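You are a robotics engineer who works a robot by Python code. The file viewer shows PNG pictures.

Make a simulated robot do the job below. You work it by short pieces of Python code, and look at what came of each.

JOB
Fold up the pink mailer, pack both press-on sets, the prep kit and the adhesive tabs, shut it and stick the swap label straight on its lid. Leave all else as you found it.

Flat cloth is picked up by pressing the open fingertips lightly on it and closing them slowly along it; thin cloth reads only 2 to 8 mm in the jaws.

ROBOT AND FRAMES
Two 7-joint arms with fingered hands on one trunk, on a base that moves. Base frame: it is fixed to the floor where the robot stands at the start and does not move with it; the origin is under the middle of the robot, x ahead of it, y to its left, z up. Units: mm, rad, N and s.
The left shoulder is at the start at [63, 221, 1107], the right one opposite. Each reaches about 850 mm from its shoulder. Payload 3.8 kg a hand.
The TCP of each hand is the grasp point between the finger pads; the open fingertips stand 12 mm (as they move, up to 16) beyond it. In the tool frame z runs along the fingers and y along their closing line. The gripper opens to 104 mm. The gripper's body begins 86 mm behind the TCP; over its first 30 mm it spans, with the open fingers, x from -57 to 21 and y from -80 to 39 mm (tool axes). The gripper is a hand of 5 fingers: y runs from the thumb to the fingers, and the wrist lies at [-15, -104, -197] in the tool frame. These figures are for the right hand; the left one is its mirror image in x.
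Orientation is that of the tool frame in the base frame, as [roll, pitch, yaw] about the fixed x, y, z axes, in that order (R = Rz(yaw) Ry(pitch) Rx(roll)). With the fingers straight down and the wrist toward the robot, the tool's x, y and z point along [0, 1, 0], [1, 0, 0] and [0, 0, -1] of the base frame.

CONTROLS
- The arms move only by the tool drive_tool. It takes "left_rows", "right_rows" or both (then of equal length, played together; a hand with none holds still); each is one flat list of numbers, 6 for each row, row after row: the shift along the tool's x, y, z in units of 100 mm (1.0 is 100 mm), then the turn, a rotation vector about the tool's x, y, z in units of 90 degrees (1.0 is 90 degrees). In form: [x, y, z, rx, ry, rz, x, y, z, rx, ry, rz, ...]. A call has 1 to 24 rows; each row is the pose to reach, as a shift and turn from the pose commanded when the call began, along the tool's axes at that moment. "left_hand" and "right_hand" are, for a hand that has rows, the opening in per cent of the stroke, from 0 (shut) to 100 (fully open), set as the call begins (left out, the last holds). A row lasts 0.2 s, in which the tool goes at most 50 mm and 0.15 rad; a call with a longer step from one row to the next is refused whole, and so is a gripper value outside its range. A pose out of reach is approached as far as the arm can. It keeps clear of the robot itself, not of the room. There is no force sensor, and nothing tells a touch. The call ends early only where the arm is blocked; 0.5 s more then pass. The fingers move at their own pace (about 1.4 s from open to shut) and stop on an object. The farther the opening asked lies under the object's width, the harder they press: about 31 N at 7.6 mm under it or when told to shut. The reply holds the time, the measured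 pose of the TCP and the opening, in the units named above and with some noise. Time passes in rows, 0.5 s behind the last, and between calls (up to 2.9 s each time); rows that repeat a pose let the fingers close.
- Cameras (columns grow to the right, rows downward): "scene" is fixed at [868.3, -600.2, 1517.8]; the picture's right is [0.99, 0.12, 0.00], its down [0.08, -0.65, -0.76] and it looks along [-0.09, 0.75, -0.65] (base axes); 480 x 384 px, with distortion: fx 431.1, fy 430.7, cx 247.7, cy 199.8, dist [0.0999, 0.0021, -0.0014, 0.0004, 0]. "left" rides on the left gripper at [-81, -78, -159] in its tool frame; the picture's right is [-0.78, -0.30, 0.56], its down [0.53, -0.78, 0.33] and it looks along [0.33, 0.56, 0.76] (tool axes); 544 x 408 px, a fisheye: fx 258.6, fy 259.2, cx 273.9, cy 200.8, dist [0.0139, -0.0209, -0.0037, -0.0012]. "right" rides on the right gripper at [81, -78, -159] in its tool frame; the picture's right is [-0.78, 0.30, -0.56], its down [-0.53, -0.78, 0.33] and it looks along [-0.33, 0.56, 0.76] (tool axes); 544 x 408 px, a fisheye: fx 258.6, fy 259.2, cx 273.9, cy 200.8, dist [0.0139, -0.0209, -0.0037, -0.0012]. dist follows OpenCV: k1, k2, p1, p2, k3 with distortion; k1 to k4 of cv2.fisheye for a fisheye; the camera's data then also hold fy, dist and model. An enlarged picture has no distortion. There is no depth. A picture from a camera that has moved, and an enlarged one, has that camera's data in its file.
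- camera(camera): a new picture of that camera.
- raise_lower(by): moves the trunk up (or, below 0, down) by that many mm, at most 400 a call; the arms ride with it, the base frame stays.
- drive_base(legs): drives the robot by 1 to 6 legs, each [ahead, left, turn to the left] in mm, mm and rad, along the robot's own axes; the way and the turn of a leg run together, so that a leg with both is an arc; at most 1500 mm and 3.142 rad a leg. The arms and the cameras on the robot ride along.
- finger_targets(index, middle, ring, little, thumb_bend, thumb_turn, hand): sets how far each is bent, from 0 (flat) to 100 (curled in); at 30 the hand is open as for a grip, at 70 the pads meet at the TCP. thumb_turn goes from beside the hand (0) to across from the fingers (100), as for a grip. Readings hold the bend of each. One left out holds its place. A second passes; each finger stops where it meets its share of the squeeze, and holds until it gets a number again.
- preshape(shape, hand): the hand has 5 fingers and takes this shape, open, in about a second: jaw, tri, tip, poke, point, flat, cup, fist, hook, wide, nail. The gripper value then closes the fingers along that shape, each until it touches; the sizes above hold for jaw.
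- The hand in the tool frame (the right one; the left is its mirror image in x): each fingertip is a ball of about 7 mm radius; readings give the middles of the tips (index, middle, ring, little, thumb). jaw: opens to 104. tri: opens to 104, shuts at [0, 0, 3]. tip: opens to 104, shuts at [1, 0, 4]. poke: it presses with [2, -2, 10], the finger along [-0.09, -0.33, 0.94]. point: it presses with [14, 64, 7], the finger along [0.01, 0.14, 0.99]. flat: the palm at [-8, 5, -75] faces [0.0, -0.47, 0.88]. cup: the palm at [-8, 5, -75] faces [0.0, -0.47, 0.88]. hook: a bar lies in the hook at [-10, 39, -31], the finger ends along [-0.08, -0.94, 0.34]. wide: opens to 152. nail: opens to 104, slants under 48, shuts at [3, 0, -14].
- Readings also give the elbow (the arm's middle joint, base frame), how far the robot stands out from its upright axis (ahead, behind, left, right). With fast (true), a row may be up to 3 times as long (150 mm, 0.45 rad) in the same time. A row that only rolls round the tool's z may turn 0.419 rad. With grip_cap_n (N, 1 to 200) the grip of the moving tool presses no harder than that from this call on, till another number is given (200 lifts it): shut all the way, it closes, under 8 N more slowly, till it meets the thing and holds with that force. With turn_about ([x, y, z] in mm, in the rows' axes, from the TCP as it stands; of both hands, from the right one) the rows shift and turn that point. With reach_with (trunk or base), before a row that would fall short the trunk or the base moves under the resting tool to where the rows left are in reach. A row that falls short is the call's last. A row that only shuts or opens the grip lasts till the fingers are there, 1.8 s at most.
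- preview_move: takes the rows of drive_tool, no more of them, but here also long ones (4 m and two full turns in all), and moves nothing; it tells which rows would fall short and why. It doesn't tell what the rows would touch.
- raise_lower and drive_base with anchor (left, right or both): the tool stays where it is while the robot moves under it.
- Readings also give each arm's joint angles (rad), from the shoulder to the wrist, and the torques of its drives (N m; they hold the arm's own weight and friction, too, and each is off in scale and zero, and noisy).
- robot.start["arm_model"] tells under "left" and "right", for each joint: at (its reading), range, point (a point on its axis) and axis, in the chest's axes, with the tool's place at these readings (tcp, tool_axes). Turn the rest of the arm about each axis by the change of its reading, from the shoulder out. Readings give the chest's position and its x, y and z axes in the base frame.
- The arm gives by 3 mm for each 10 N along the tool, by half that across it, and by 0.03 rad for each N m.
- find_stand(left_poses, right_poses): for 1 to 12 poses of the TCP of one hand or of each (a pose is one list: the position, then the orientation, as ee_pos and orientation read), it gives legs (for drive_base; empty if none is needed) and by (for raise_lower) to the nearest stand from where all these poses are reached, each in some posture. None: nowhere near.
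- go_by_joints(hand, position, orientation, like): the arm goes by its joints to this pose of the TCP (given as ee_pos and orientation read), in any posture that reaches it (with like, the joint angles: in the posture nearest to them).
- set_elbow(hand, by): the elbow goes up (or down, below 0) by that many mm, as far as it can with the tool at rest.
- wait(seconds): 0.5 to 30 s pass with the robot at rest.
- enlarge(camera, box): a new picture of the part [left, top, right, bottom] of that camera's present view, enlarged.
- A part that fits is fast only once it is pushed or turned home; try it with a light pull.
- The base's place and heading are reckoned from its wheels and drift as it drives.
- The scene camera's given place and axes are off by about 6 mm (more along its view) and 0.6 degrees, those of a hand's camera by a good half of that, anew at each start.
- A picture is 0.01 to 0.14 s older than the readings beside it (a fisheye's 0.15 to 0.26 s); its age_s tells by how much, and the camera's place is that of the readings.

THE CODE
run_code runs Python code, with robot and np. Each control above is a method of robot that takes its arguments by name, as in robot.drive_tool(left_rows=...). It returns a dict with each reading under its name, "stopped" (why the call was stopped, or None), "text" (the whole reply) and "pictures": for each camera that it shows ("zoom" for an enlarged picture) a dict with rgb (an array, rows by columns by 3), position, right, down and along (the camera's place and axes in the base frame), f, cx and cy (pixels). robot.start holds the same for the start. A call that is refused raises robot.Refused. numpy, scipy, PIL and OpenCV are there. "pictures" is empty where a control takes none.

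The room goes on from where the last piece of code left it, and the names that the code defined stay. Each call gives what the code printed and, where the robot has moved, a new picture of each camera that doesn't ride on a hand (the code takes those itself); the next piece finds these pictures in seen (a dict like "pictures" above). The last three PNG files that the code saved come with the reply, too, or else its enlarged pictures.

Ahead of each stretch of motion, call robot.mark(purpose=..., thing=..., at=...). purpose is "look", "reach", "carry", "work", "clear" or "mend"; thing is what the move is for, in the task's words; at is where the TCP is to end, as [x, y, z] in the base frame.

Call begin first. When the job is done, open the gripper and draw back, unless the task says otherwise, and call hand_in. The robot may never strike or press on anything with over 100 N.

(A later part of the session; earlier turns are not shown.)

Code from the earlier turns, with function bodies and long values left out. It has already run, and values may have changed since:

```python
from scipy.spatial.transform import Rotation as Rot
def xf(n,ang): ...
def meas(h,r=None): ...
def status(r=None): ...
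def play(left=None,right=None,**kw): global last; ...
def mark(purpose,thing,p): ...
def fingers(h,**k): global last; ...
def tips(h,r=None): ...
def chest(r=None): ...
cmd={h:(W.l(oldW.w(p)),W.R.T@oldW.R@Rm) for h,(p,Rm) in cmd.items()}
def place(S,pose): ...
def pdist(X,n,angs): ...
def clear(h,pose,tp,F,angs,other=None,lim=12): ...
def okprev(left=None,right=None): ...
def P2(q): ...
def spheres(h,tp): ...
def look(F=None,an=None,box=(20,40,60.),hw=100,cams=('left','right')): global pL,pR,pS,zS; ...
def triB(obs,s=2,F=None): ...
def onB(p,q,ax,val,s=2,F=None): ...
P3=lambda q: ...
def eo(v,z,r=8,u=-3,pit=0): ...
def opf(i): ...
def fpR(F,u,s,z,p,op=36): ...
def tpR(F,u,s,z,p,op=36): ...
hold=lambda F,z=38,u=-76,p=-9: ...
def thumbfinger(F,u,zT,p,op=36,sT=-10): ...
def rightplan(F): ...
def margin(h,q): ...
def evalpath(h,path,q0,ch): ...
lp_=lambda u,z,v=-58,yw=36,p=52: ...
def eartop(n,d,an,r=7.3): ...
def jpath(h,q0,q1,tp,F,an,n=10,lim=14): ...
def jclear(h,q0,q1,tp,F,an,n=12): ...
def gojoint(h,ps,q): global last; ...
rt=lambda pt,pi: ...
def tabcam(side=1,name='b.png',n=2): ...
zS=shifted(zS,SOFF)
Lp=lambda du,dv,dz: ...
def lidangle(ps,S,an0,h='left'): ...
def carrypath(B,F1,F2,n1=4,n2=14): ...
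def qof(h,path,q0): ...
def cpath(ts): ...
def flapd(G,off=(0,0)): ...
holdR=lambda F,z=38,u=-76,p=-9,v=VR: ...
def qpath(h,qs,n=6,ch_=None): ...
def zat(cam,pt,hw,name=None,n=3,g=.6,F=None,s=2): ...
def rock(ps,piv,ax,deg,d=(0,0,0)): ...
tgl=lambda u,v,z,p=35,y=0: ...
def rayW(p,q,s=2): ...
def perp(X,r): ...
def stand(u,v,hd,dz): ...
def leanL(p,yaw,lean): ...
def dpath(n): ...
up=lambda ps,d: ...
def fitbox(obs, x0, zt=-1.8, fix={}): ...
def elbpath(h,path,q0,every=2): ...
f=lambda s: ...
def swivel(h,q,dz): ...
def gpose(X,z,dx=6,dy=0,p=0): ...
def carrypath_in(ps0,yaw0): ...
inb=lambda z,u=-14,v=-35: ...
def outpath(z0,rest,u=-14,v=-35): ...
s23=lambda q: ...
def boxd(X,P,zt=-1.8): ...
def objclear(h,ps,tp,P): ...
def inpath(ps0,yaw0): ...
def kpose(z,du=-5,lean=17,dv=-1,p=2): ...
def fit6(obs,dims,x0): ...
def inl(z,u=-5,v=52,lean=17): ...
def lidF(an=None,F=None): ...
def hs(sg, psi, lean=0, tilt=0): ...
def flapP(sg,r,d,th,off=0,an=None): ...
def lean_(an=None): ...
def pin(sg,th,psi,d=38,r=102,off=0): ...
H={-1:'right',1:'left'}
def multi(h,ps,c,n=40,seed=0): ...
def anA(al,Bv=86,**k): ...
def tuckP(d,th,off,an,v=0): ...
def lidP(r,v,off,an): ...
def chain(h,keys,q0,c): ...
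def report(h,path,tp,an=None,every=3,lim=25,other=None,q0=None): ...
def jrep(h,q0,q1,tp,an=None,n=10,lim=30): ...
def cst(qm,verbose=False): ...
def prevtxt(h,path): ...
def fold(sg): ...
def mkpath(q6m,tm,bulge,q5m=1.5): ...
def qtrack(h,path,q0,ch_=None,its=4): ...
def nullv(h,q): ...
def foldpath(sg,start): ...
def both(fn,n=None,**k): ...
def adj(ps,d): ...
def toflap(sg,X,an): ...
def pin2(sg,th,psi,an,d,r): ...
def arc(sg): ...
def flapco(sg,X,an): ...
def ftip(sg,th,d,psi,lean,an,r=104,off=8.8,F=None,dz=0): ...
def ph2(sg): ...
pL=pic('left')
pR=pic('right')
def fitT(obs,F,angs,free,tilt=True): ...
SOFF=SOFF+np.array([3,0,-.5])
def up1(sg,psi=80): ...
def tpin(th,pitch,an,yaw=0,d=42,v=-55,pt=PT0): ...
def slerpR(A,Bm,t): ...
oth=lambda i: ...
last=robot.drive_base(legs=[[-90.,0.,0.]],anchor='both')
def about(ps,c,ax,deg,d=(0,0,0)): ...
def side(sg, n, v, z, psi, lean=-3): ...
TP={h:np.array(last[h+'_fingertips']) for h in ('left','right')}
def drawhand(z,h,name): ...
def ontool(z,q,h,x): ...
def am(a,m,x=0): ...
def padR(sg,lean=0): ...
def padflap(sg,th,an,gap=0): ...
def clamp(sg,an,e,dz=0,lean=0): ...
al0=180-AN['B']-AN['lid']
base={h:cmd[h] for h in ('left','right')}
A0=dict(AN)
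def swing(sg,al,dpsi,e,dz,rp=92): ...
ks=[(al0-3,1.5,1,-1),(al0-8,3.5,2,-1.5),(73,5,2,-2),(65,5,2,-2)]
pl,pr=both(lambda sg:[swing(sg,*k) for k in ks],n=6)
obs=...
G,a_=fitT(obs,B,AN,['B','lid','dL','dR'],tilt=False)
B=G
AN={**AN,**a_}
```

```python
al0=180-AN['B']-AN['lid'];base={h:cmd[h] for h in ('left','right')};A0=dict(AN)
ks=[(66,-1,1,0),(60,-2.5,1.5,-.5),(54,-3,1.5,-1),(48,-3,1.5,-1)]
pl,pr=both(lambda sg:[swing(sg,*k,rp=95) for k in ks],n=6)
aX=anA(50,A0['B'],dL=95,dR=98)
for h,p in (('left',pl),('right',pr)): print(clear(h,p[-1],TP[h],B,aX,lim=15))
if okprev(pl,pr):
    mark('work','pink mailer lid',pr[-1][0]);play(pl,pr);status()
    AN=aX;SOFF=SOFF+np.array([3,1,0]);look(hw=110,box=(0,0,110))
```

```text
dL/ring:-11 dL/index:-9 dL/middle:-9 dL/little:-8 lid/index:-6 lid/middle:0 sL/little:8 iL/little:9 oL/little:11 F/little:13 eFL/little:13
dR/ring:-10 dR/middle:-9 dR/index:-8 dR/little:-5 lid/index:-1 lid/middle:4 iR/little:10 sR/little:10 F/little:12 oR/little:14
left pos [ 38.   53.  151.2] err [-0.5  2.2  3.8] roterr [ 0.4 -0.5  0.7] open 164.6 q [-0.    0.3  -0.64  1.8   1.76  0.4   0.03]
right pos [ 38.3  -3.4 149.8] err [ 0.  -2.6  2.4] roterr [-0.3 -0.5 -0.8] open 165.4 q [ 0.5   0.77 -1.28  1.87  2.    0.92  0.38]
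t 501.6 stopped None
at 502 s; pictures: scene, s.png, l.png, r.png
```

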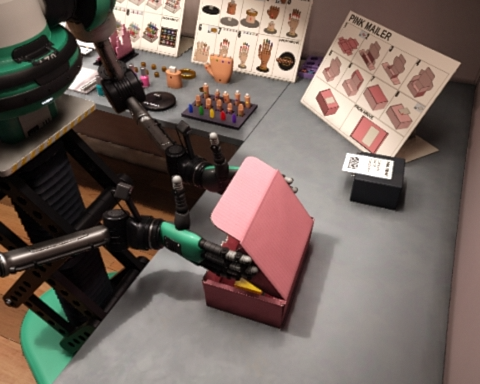

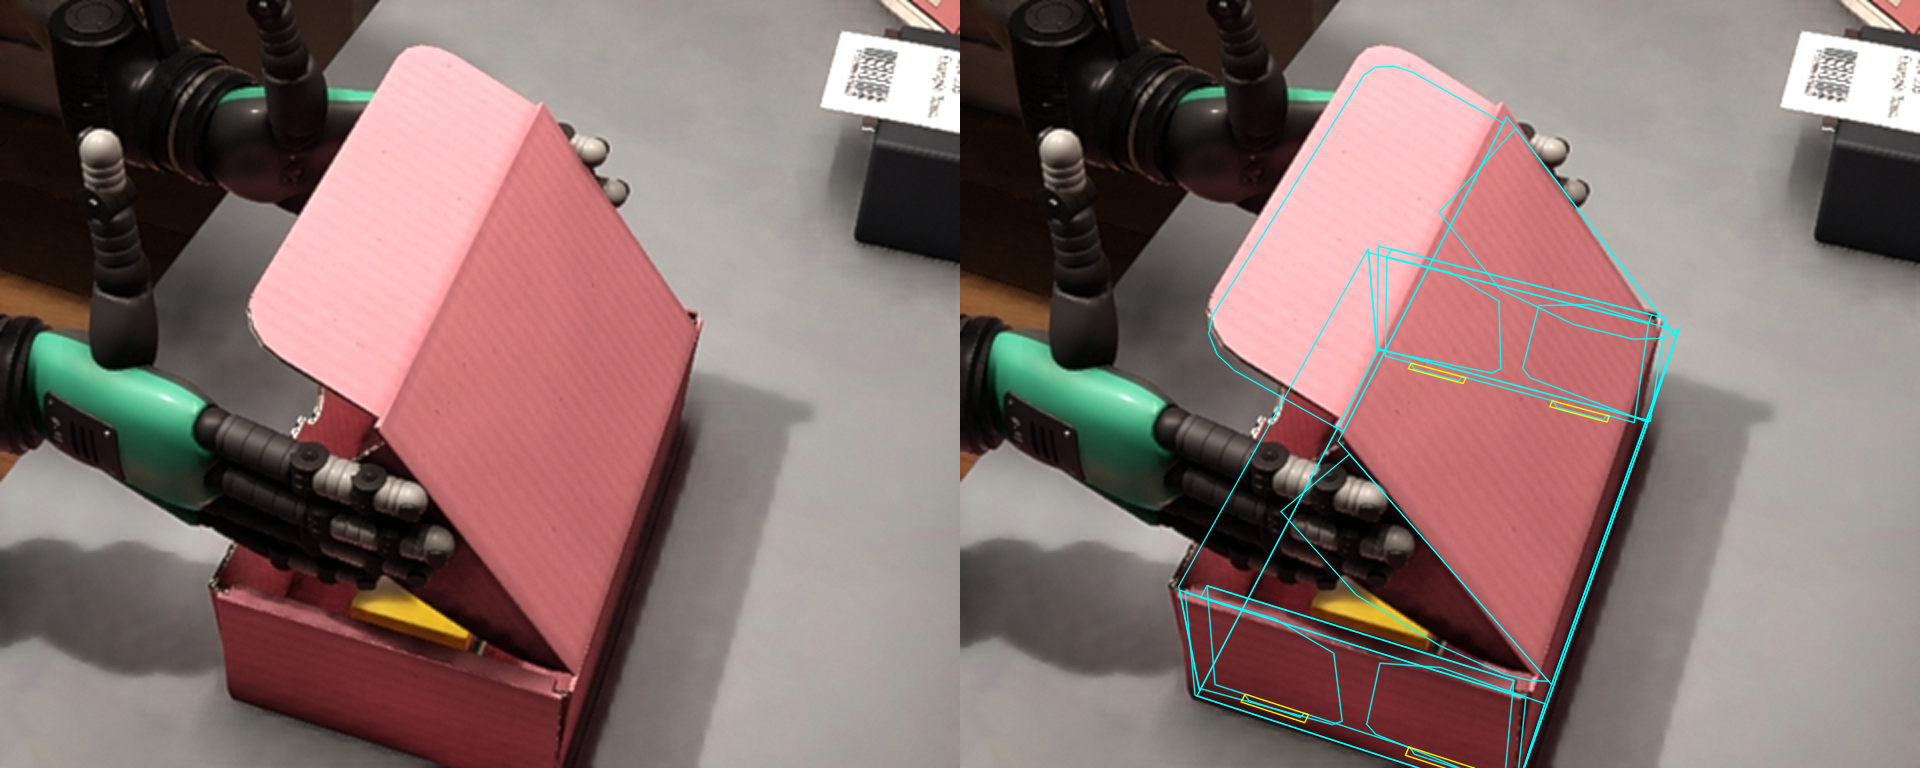

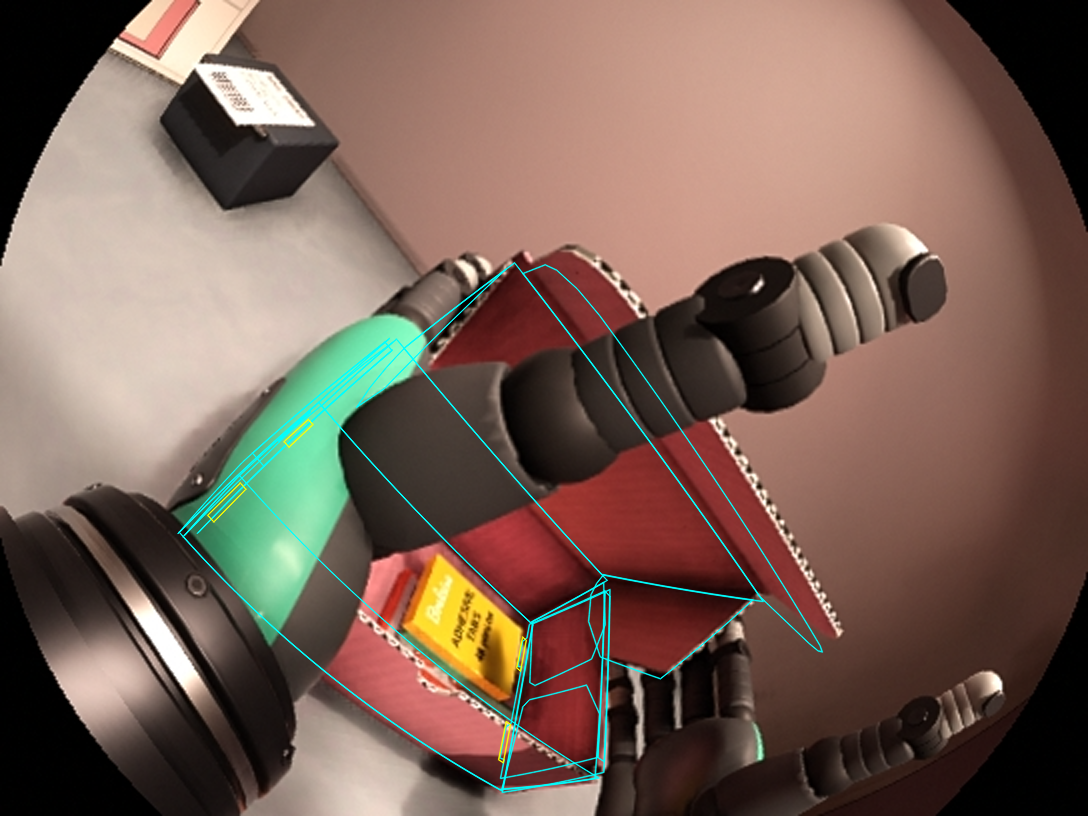

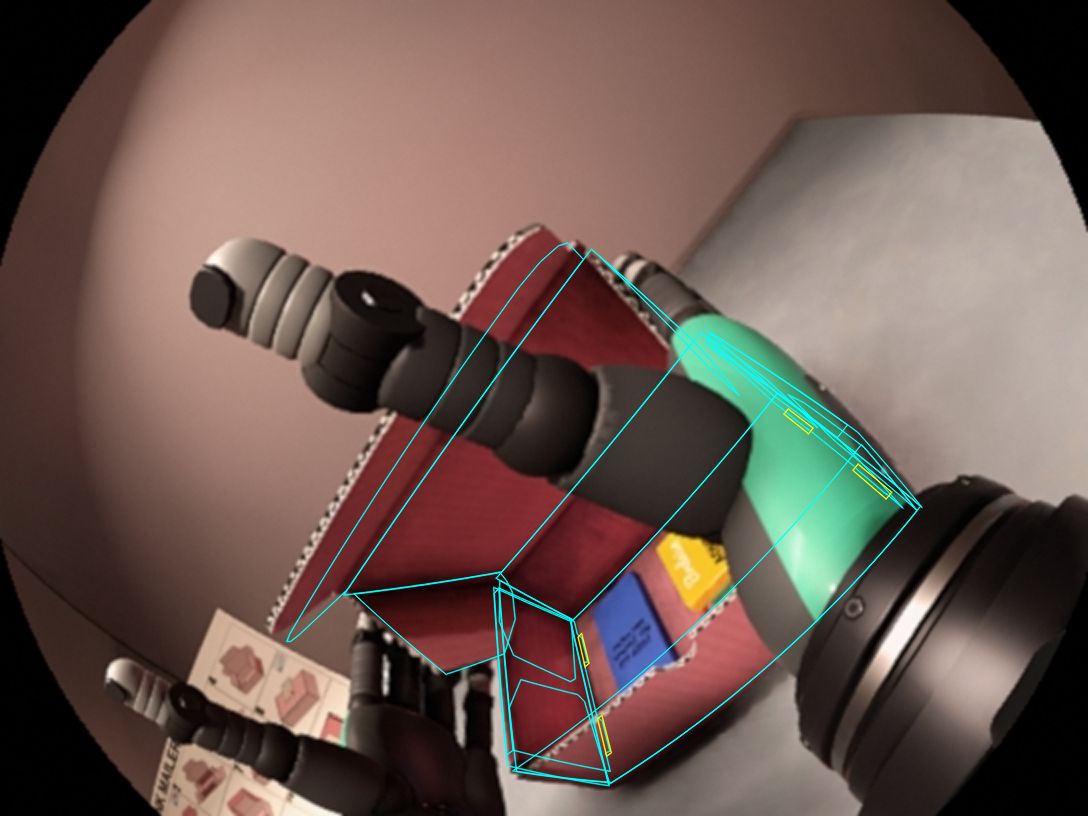

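```python
obs=[(zS,'F',(-147.5,-115.7),P2((210,585))),(zS,'B',(148.3,115.5),P2((700,313))),(zS,'base',(-74.5,-118.5),P2((229,695))),(zS,'B',(148.3,-115.5),P2((562,690))),
(zS,'lid',(292.3,108),P2((541,103))),(zS,'lid',(292.3,-108),P2((380,425))),(zS,'T',(358.6,84),P2((408,48))),
(pL,'lid',(292.3,108),P2((526,252))),(pL,'lid',(292.3,-108),P2((766,594))),(pL,'dR',(262.9,-171.1),P2((658,672))),(pL,'base',(74.5,-111),P2((530,623))),(pL,'base',(-74.5,-118.5),P2((502,793))),(pL,'F',(-147.5,-115.7),P2((597,778))),
(pR,'lid',(292.3,-108),P2((576,242))),(pR,'lid',(292.3,108),P2((340,590))),(pR,'dL',(262.9,171.1),P2((442,671))),(pR,'base',(74.5,111),P2((572,620))),(pR,'F',(-147.5,115.7),P2((513,772))),(pR,'base',(-74.5,118.5),P2((609,785)))]
G,a_=fitT(obs,B,AN,['B','lid','dL','dR','T','F'],tilt=False);B=G;AN={**AN,**a_}
al0=180-AN['B']-AN['lid'];base={h:cmd[h] for h in ('left','right')};A0=dict(AN);print(al0)
def swing2(sg,al,lean,rp=108,dp=4):
    a=anA(al,A0['B']);c0=B.w(lidP(rp,sg*109.8,-dp,A0));c1=B.w(lidP(rp,sg*109.8,-dp,a))
    return about(base[H[sg]],c0,B.R[:,1],-lean,c1-c0)
pl,pr=both(lambda sg:[swing2(sg,al0+(38.5-al0)*t,-18*t) for t in (.33,.67,1)],n=5)
aX=anA(41,A0['B'],dL=95,dR=98)
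for h,p in (('left',pl),('right',pr)): print(clear(h,p[-1],TP[h],B,aX,lim=15),qtrack(h,p,last[h+'_joint angles'])[-1].round(2),p[-1][1][:,2].round(2))
```

```text
pose [88.1 23.4] 1.0 tilt 0.0 dS [ 3.  -0.3 -1. ] {'B': 85.8, 'lid': 41.5, 'dL': 99.5, 'dR': 105.1, 'T': 21.9, 'F': 86.5} res [1.5 3.2 2.1 2.7 0.6 3.1 0.7 1.6 2.4 4.1 4.6 0.5 0.9 2.1 2.8 1.9 3.5 0.4
 1.5]
52.76183154830043
dL/ring:-10 dL/index:-8 dL/middle:-8 lid/index:1 iL/little:3 sL/little:3 dL/little:7 eFL/little:9 oL/little:9 F/little:10 T/index:13 sL/ring:13 iL/ring:14 [ 0.08  0.46 -0.75  2.02  2.6   0.7  -0.51] [ 0.59 -0.79 -0.17]
dR/index:-8 dR/middle:-8 dR/ring:-8 lid/index:4 iR/little:8 sR/little:8 dR/little:9 F/little:11 T/index:14 eFR/little:14 oR/little:14 sR/ring:15 [ 0.54  0.87 -1.26  2.09  2.57  0.93  0.05] [ 0.61  0.77 -0.18]
at 502 s; pictures: none, as the robot has not moved
```

```python
pl,pr=both(lambda sg:[swing2(sg,al0+(40-al0)*t,-20*t) for t in (.33,.67,1)],n=5)
for h,p in (('left',pl),('right',pr)): print(clear(h,p[-1],TP[h],B,aX,lim=10),qtrack(h,p,last[h+'_joint angles'])[-1].round(2))
if okprev(pl,pr):
    mark('work','pink mailer lid',pr[-1][0]);play(pl,pr);status();ch=chest()
    AN={**aX,'dL':97,'dR':100};look(hw=110,box=(0,0,110))
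```

```text
dL/middle:-9 dL/ring:-9 dL/index:-8 lid/index:-2 dL/little:5 iL/little:5 sL/little:5 T/index:9 [ 0.11  0.47 -0.76  2.04  2.68  0.75 -0.55]
dR/middle:-8 dR/ring:-8 dR/index:-7 lid/index:1 dR/little:6 T/index:8 [ 0.57  0.88 -1.25  2.11  2.65  0.94  0.01]
left pos [ 21.7  52.7 154. ] err [-0.1  2.2  2.1] roterr [ 0.4 -0.6  0.6] open 165.5 q [ 0.12  0.48 -0.78  2.05  2.66  0.77 -0.52]
right pos [ 21.6  -3.8 153.4] err [ 0.  -2.6  1.1] roterr [-0.1 -0.1 -0.7] open 165.9 q [ 0.58  0.88 -1.27  2.12  2.65  0.96  0.02]
t 503.8 stopped None
at 504 s; pictures: scene, s.png, l.png, r.png
```

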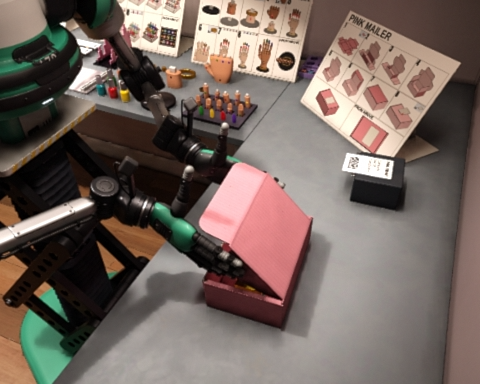

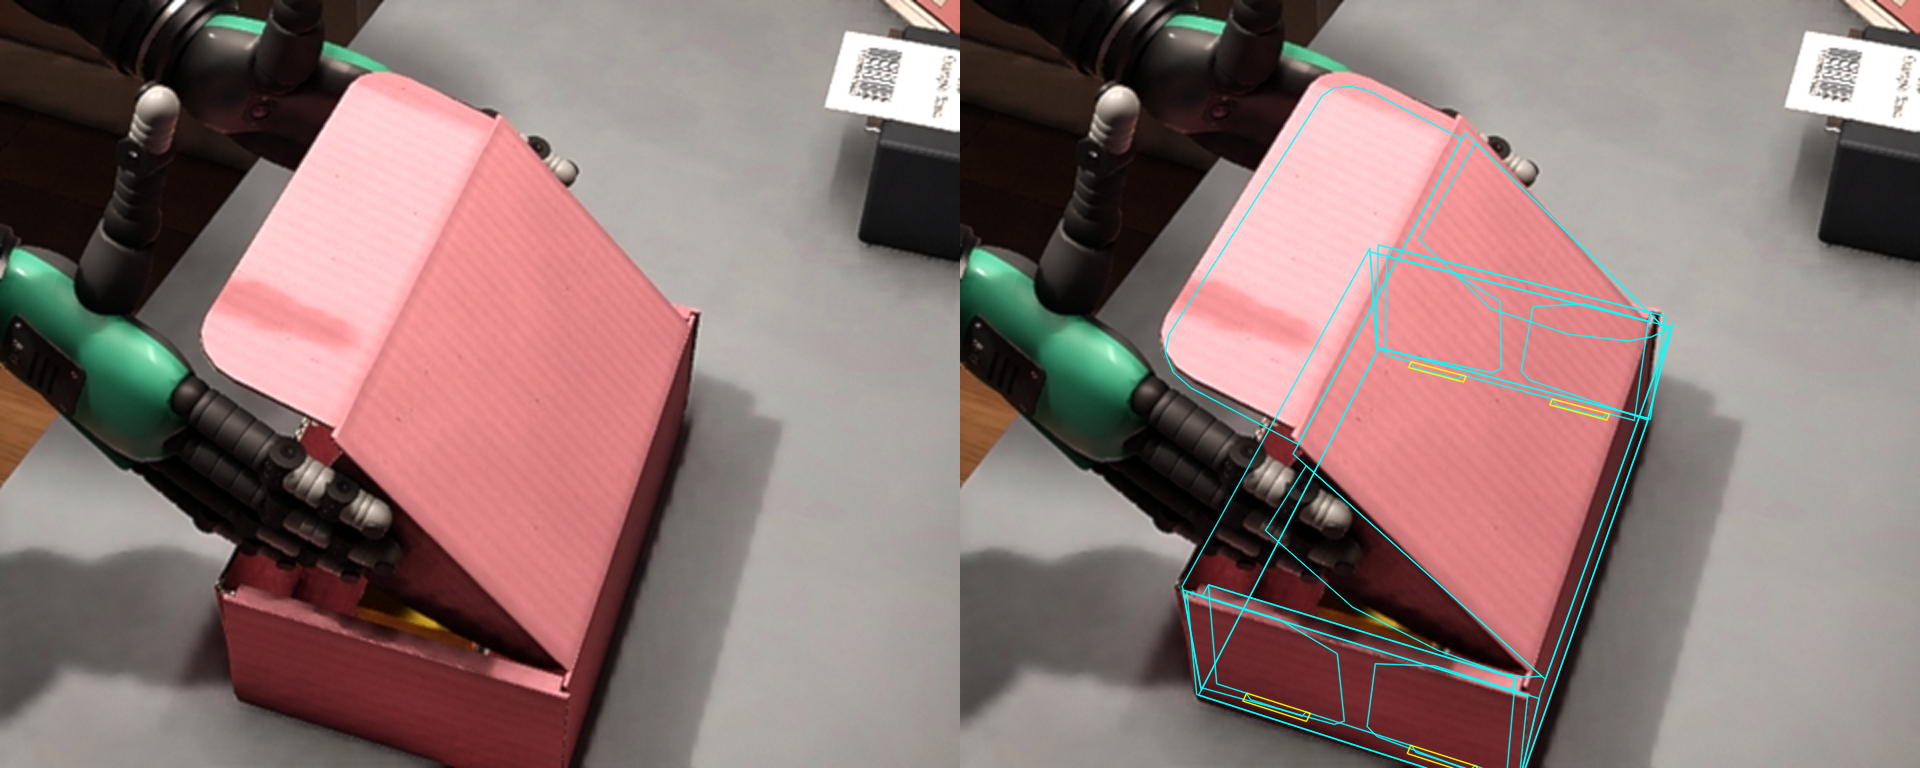

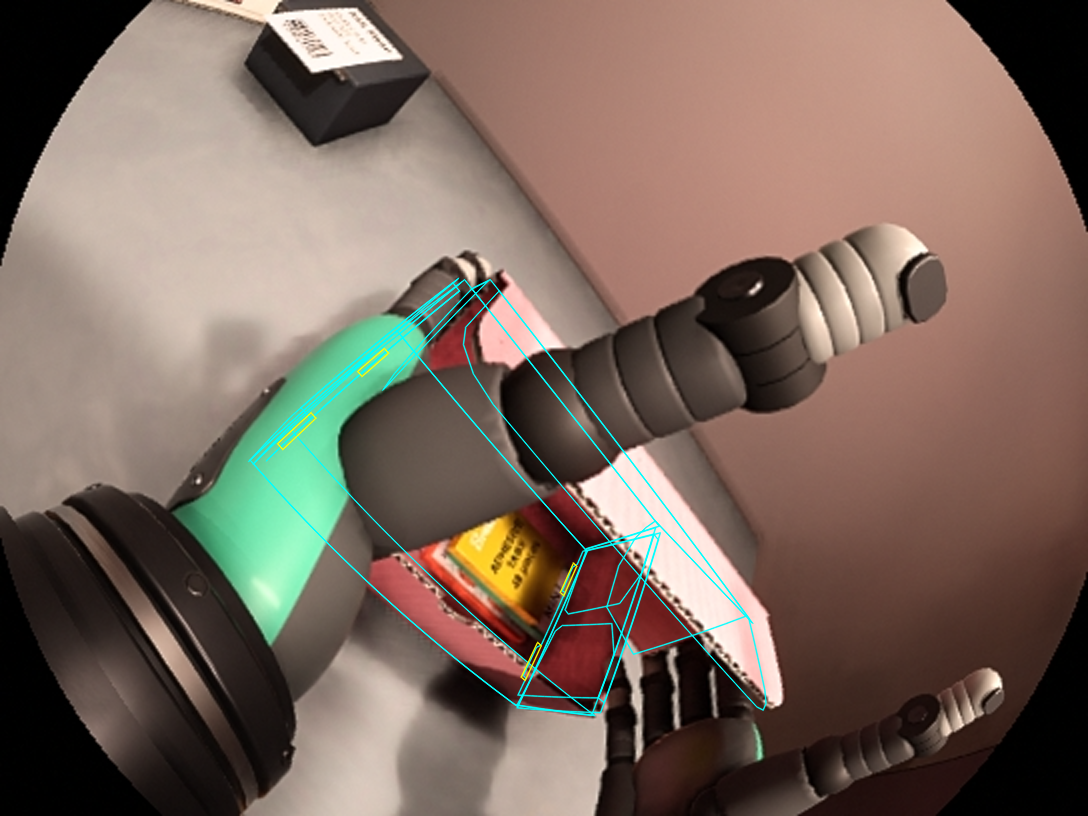

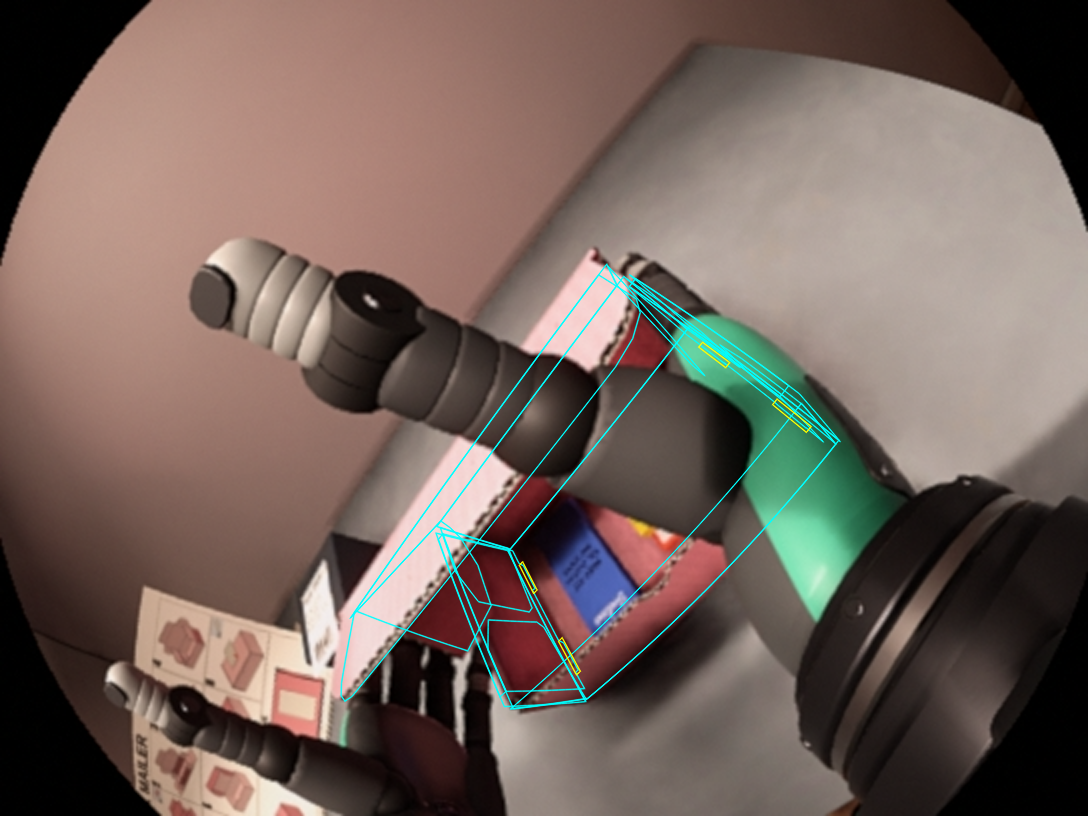

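```python
obs=[(zS,'F',(-147.5,-115.7),P2((216,586))),(zS,'B',(148.3,115.5),P2((698,313))),(zS,'base',(-74.5,-118.5),P2((235,696))),(zS,'B',(148.3,-115.5),P2((565,688))),
(zS,'lid',(292.3,108),P2((500,116))),(zS,'lid',(292.3,-108),P2((334,436))),(zS,'T',(358.6,84),P2((360,76))),(zS,'T',(358.6,-84),P2((203,322))),
(pL,'lid',(292.3,108),P2((502,272))),(pL,'dR',(262.9,-171.1),P2((637,652))),(pL,'base',(-74.5,-118.5),P2((518,707))),(pL,'F',(-147.5,-115.7),P2((594,715))),(pL,'F',(-147.5,0),P2((455,600))),
(pR,'lid',(292.3,-108),P2((594,249))),(pR,'dL',(262.9,171.1),P2((470,650))),(pR,'F',(-147.5,115.7),P2((517,712))),(pR,'base',(-74.5,118.5),P2((587,700))),(pR,'F',(-147.5,0),P2((660,577)))]
G,a_=fitT(obs,B,AN,['B','lid','dL','dR','T','F'],tilt=False);B=G;AN={**AN,**a_};print(180-AN['B']-AN['lid'])
TP={h:np.array(last[h+'_fingertips']) for h in ('left','right')}
for sg in (-1,1): print(H[sg],flapco(sg,tips(H[sg]),AN)[:4].tolist())
def withthumb(h,y):
    t=TP[h].copy();t[4]=[0,y,3.3];return t
def tuckfit(hps,an,th0=10):
    # least tuck angle at which the thumbs are clear of its outer face
    for th in range(th0,130):
        ok=True
        for h,ps,tp in hps:
            S=spheres(h,tp);S=S[S[:,4]==4];X=B.l(place(S,ps));Rm,t=xf('T',{**an,'T':th});l=(X-t)@Rm
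            d=pdist(X,'T',{**an,'T':th})-S[:,3]
            if d.min()<-.3 or ((l[:,2]>0)&(l[:,0]<358)&(abs(l[:,1])<100)).any(): ok=False
        if ok: return th
for dpsi in (0,8):
  for y in (-25,-15,-8):
    o=[]
    for sg in (-1,1):
        h=H[sg];c=tips(h)[:2].mean(0);ps=about(meas(h),c,[0,0,-sg],dpsi);o.append((h,ps,withthumb(h,y)))
    th=tuckfit(o,AN);X=B.l(place(np.c_[o[0][2],np.zeros(5)],o[0][1]))[4];Rm,t=xf('T',{**AN,'T':th})
    print(dpsi,y,th,X.round(),((X-t)@Rm-[292.3,0,0]).round(),'|',clear('right',o[0][1],o[0][2],B,{**AN,'T':th},other=o[1],lim=9),'|',clear('left',o[1][1],o[1][2],B,{**AN,'T':th},lim=9))
```

```text
pose [87.4 22.1] 1.6 tilt -0.0 dS [-0.   0.1 -2.7] {'B': 90.6, 'lid': 44.8, 'dL': 103.7, 'dR': 107.6, 'T': 23.9, 'F': 85.6} res [0.9 1.2 1.  1.  0.4 1.9 1.9 1.9 1.3 1.7 1.1 1.9 5.8 1.4 2.8 1.9 0.8 8.1]
44.57507223718465
right [[109.0, 7.9, -7.4], [89.4, 24.2, -9.3], [88.5, 48.5, -12.5], [102.4, 79.3, -17.3]]
left [[103.4, 3.0, -6.1], [83.0, 17.6, -8.1], [81.9, 42.6, -11.9], [96.4, 74.1, -14.8]]
0 -25 71 [-82.  -5. 160.] [ 54.  -5. -10.] | T/index:-8 T/middle:-4 dR/index:-3 T/thumb:0 dR/middle:0 dR/ring:2 lid/index:3 OTHER thumb/thumb:4 | dL/index:-3 T/index:-2 dL/middle:-1 lid/index:-1 T/thumb:1 T/middle:2 dL/ring:3 sL/little:6 iL/little:7
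0 -15 78 [-75. -12. 157.] [ 48. -12. -10.] | T/index:-7 T/middle:-7 dR/index:-3 dR/middle:0 T/thumb:1 dR/ring:2 lid/index:3 T/ring:5 OTHER thumb/thumb:16 | dL/index:-3 T/index:-2 dL/middle:-1 lid/index:-1 T/middle:1 T/thumb:1 dL/ring:3 sL/little:6 iL/little:7 T/ring:8
0 -8 83 [-70. -16. 155.] [ 45. -16. -10.] | T/index:-7 T/middle:-5 dR/index:-3 T/thumb:0 dR/middle:0 dR/ring:2 T/ring:3 lid/index:3 OTHER thumb/thumb:25 | dL/index:-3 T/index:-2 dL/middle:-1 lid/index:-1 T/middle:0 T/thumb:0 dL/ring:3 T/ring:6 sL/little:6 iL/little:7
8 -25 45 [-96. -16. 160.] [ 67. -16.  15.] | dR/index:-2 dR/middle:0 T/index:2 lid/index:3 T/thumb:5 dR/ring:5 iR/little:6 sR/little:6 T/palm:8 OTHER thumb/thumb:27 | dL/index:-3 dL/middle:-2 lid/index:-1 T/thumb:4 sL/little:4 dL/ring:5 iL/little:5 oL/little:8 T/index:9
8 -15 71 [-88. -22. 157.] [ 61. -22. -10.] | dR/index:-2 T/index:-1 T/thumb:0 dR/middle:0 lid/index:3 T/middle:4 dR/ring:5 iR/little:6 sR/little:6 OTHER thumb/thumb:38 | dL/index:-3 dL/middle:-2 lid/index:-1 T/thumb:0 sL/little:4 dL/ring:5 iL/little:5 T/index:6 oL/little:8
8 -8 75 [-83. -26. 155.] [ 56. -26. -10.] | dR/index:-2 T/index:-1 T/thumb:0 dR/middle:0 T/middle:3 lid/index:3 dR/ring:5 iR/little:6 sR/little:6 OTHER thumb/thumb:45 | dL/index:-3 dL/middle:-2 lid/index:-1 T/thumb:0 sL/little:4 T/index:5 dL/ring:5 iL/little:5 oL/little:8
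at 504 s; pictures: none, as the robot has not moved
```

```python
DP={-1:11,1:5}
pl,pr=both(lambda sg:[about(cmd[H[sg]],tips(H[sg])[:2].mean(0),[0,0,-sg],DP[sg])],n=2)
if okprev(pl,pr):
    mark('work','pink mailer tuck flap',pr[-1][0]);play(pl,pr)
    fingers('right',thumb_bend=76,thumb_turn=35);status()
    print(B.l(tips('right')).round().tolist());look(hw=110,box=(-10,0,120),cams=('right',))
```

```text
[0.0, 0.0, 0.0, 0.0, 80.0, 30.0] [[12.2, 100.2, -29.3], [-11.0, 107.0, -21.5], [-33.1, 97.6, -23.6], [-55.4, 75.8, -37.5], [68.0, 8.0, -25.8]] None
left pos [ 15.9  59.  153.3] err [1.2 2.8 1.4] roterr [ 0.2 -0.2  0.7] open 165.2 q [ 0.14  0.58 -0.78  2.08  2.76  0.69 -0.54]
right pos [  6.2 -16.8 153.7] err [ 0.2 -2.7  1.4] roterr [-0.2 -0.2 -0.7] open 92.2 q [ 0.59  1.04 -1.26  2.14  2.65  0.67  0.05]
t 505.9 stopped None
[[-11.0, -113.0, 144.0], [-9.0, -111.0, 119.0], [-26.0, -108.0, 101.0], [-57.0, -110.0, 89.0], [-65.0, -60.0, 221.0]]
at 506 s; pictures: scene, s.png, r.png
```

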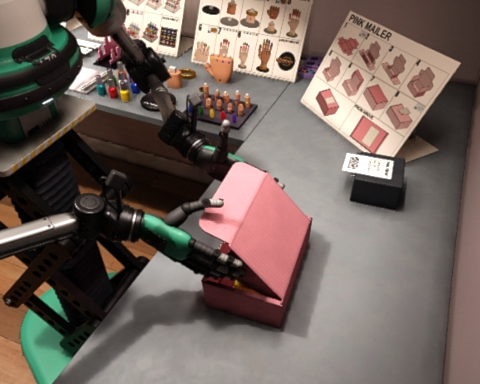

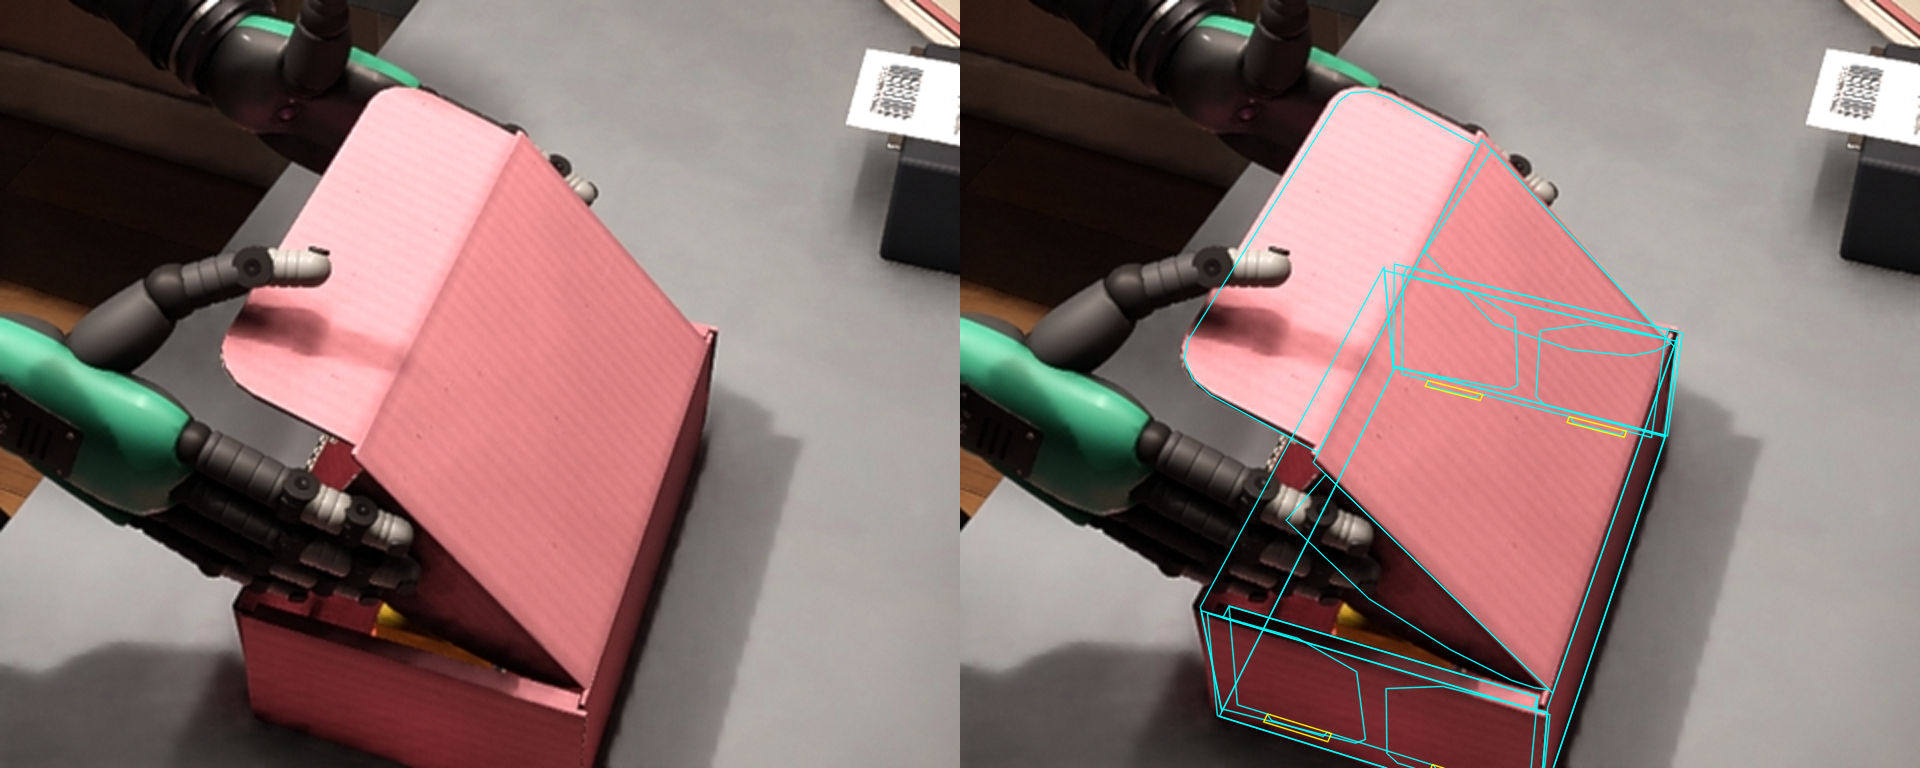

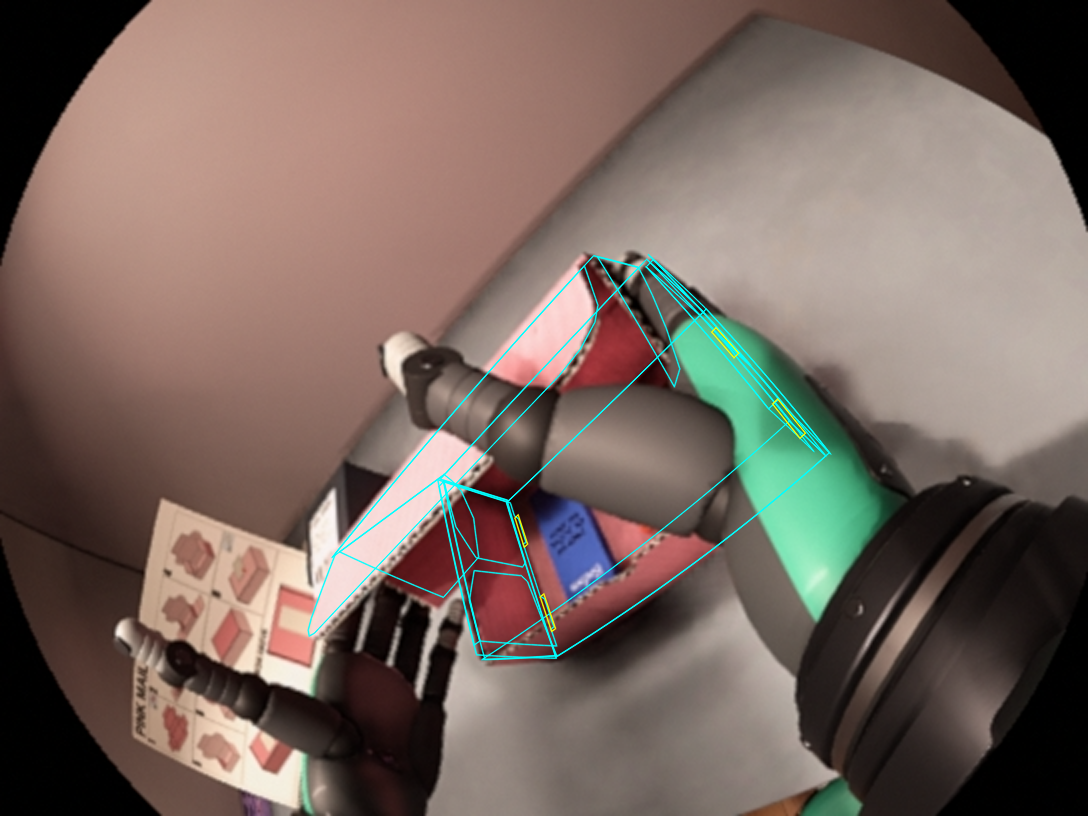

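```python
mark('work','pink mailer tuck flap',cmd['right'][0])
fingers('right',thumb_bend=80,thumb_turn=100);print(B.l(tips('right')).round().tolist())
if B.l(tips('right'))[4][2]<190:
    fingers('left',thumb_bend=76,thumb_turn=100);print(B.l(tips('left')).round().tolist(),B.l(tips('right')).round().tolist())
status();look(an={**AN,'T':75},hw=110,box=(-10,0,120))
```

```text
[0.0, 0.0, 0.0, 0.0, 85.0, 24.0] [[12.2, 100.2, -29.3], [-11.0, 107.0, -21.5], [-33.1, 97.6, -23.6], [-55.4, 75.8, -37.5], [57.1, 12.9, -22.4]] None
[[-11.0, -113.0, 144.0], [-9.0, -111.0, 119.0], [-25.0, -108.0, 101.0], [-57.0, -110.0, 89.0], [-63.0, -60.0, 208.0]]
left pos [ 16.1  58.9 153.7] err [1.4 2.8 1.8] roterr [0.2 0.  0.7] open 165.9 q [ 0.14  0.58 -0.78  2.08  2.76  0.7  -0.54]
right pos [  6.3 -16.8 153.7] err [ 0.4 -2.7  1.4] roterr [-0.2 -0.2 -0.7] open 83.0 q [ 0.59  1.04 -1.26  2.14  2.65  0.67  0.05]
t 507.1 stopped None
at 507 s; pictures: scene, s.png, l.png, r.png
```

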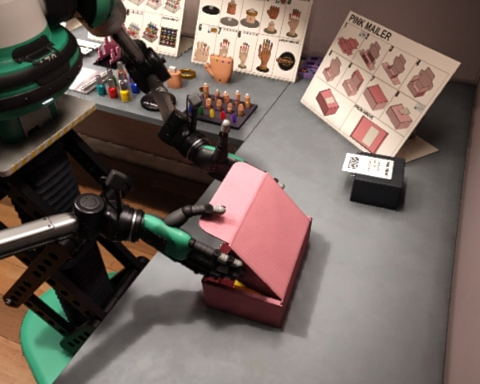

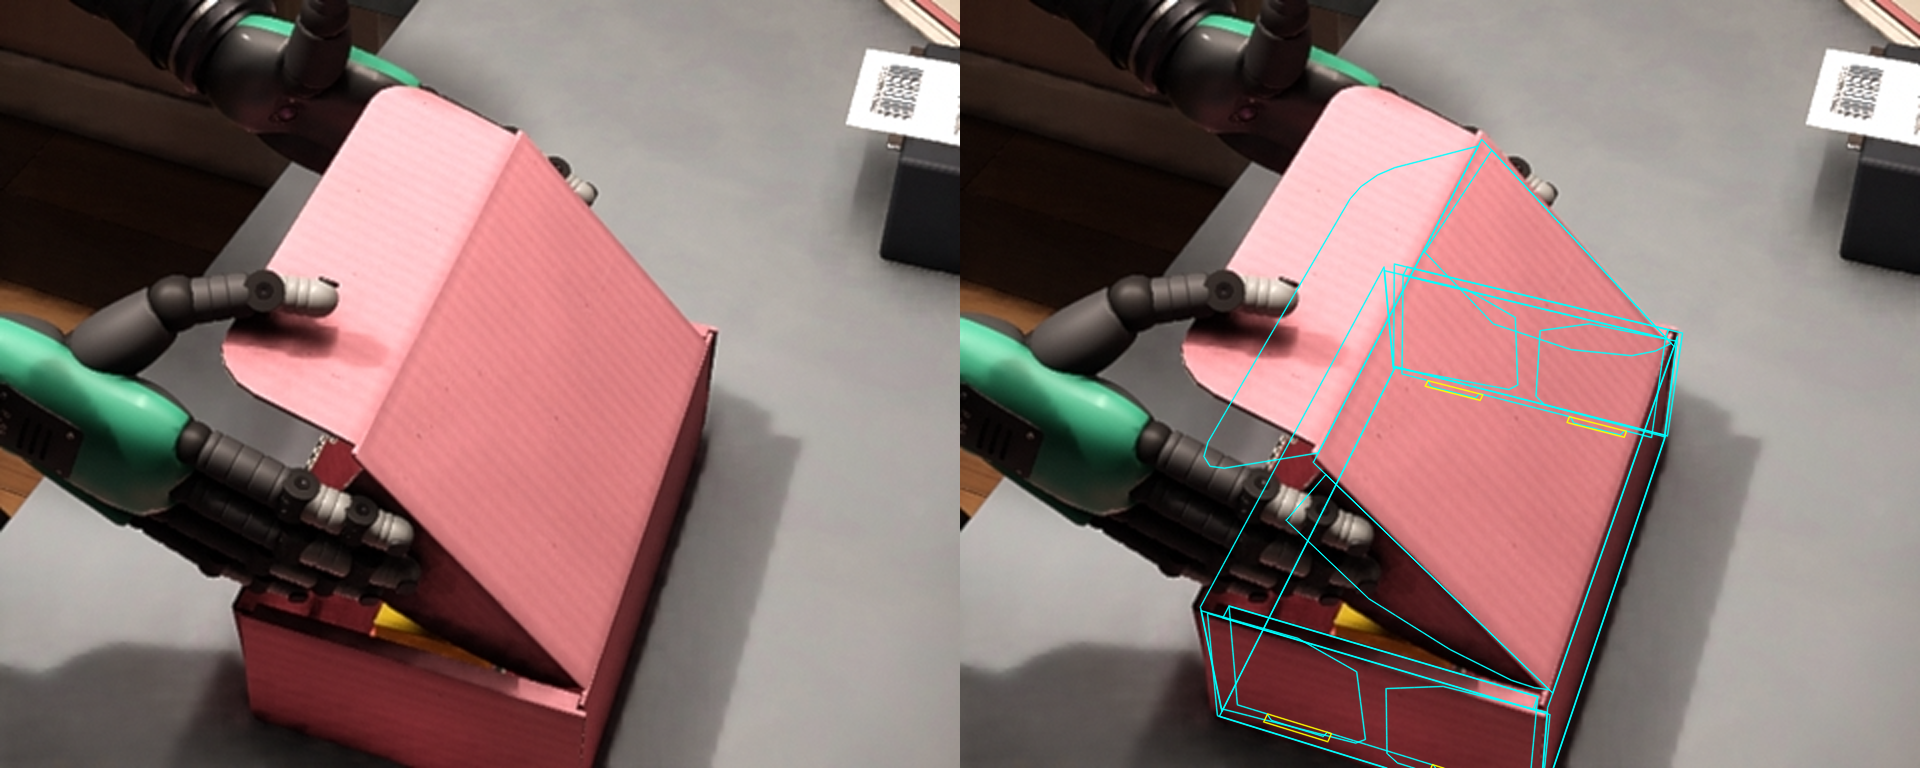

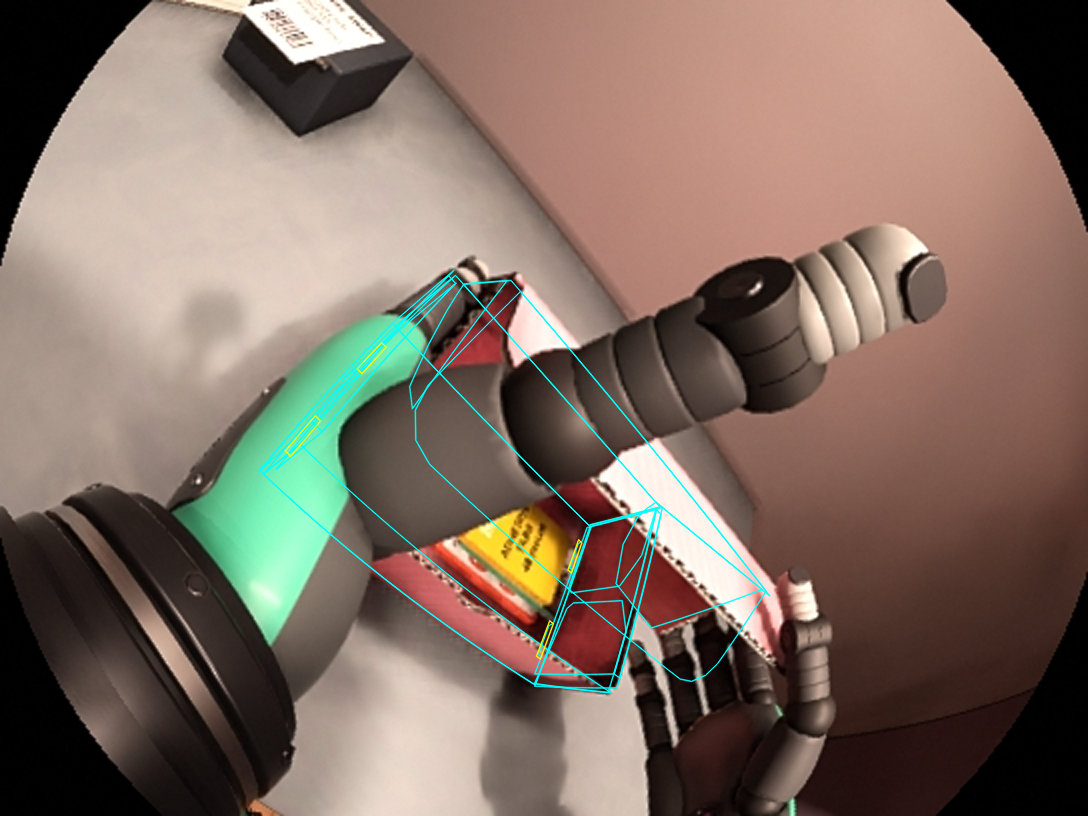

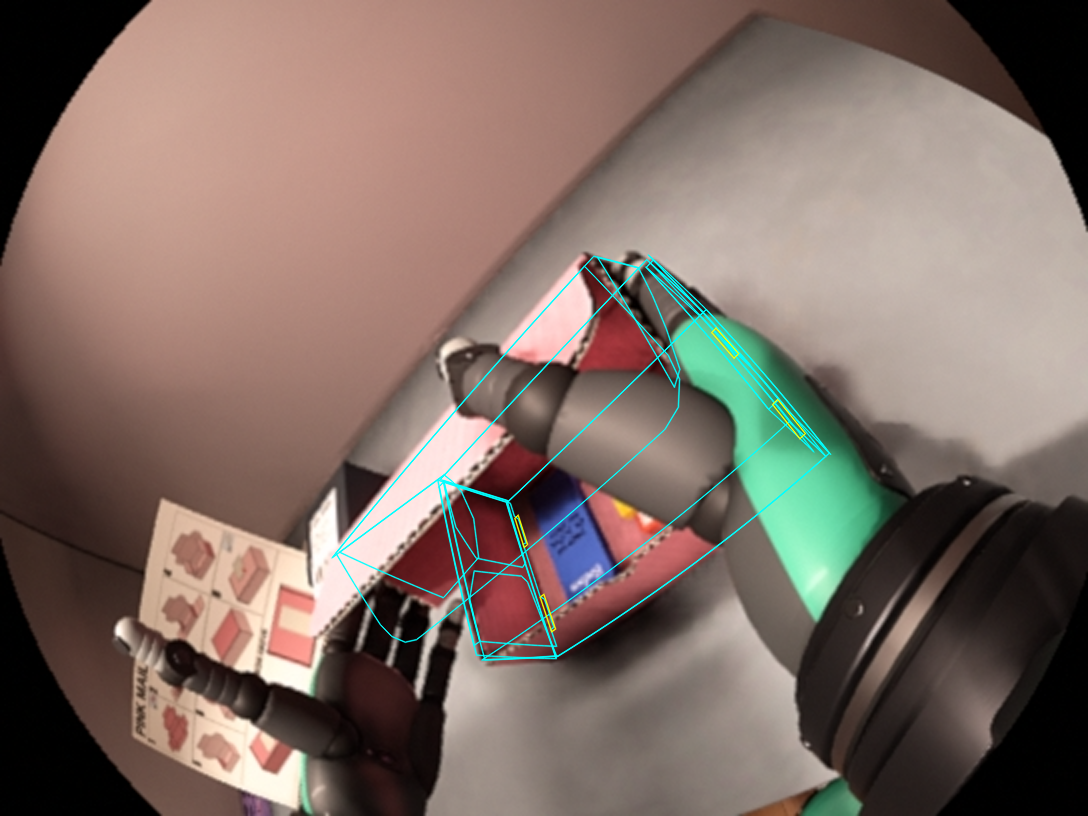

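```python
print(last['text'][:1800]);r=robot.camera(camera='right');print(r.get('right_bend'),r.get('right_fingertips'),r.get('right_shape'))
z=zat('scene',(-110,-90,200),35,'a.png',n=4,g=.55);z=zat('left',(-100,-80,200),45,'b.png',n=3,g=.6)
```

```text
clock: 507.1
left_ee_pos: [765.6, 52.7, 956.1]
left_orientation: [-2.154, 1.219, 2.923]
left_opening: 165.9
left_shape: fingers
left_bend: [0.0, 0.0, 0.0, 0.0, 11.0, 1.0]
left_fingertips: [[-11.8, 98.5, -25.9], [10.9, 107.4, -20.4], [33.2, 98.2, -23.4], [55.5, 74.6, -35.9], [-107.9, -41.9, -87.3]]
left_joint angles: [0.143, 0.579, -0.778, 2.077, 2.765, 0.696, -0.541]
left_joint torques: [6.7, -0.07, 1.27, 6.9, 0.01, -2.21, -0.34]
left_elbow: [442.4, 486.7, 996.0]
right_ee_pos: [739.0, -18.9, 956.1]
right_orientation: [-2.211, -1.223, -0.095]
right_opening: 83.0
right_shape: fingers
right_bend: [0.0, 0.0, 0.0, 0.0, 85.0, 24.0]
right_fingertips: [[12.2, 100.2, -29.3], [-11.0, 107.0, -21.5], [-33.1, 97.6, -23.6], [-55.4, 75.8, -37.5], [57.1, 12.9, -22.4]]
right_joint angles: [0.593, 1.044, -1.265, 2.145, 2.646, 0.672, 0.052]
right_joint torques: [7.15, 1.17, 4.86, 5.51, -0.94, -1.08, -0.22]
right_elbow: [325.6, -328.9, 1103.3]
trunk travel left (down, up): [-320.0, 136.0]
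robot x, y, heading: [302.4, 147.6, -0.213]
stands out: [551.0, 365.0, 436.0, 529.0]
chest position: [287.1, 148.9, 1248.6]
chest axes: [[0.9767, -0.2086, -0.0504], [0.2089, 0.9779, -0.0001], [0.0493, -0.0104, 0.9987]]
None None None
at 507 s; pictures: a.png, b.png
```

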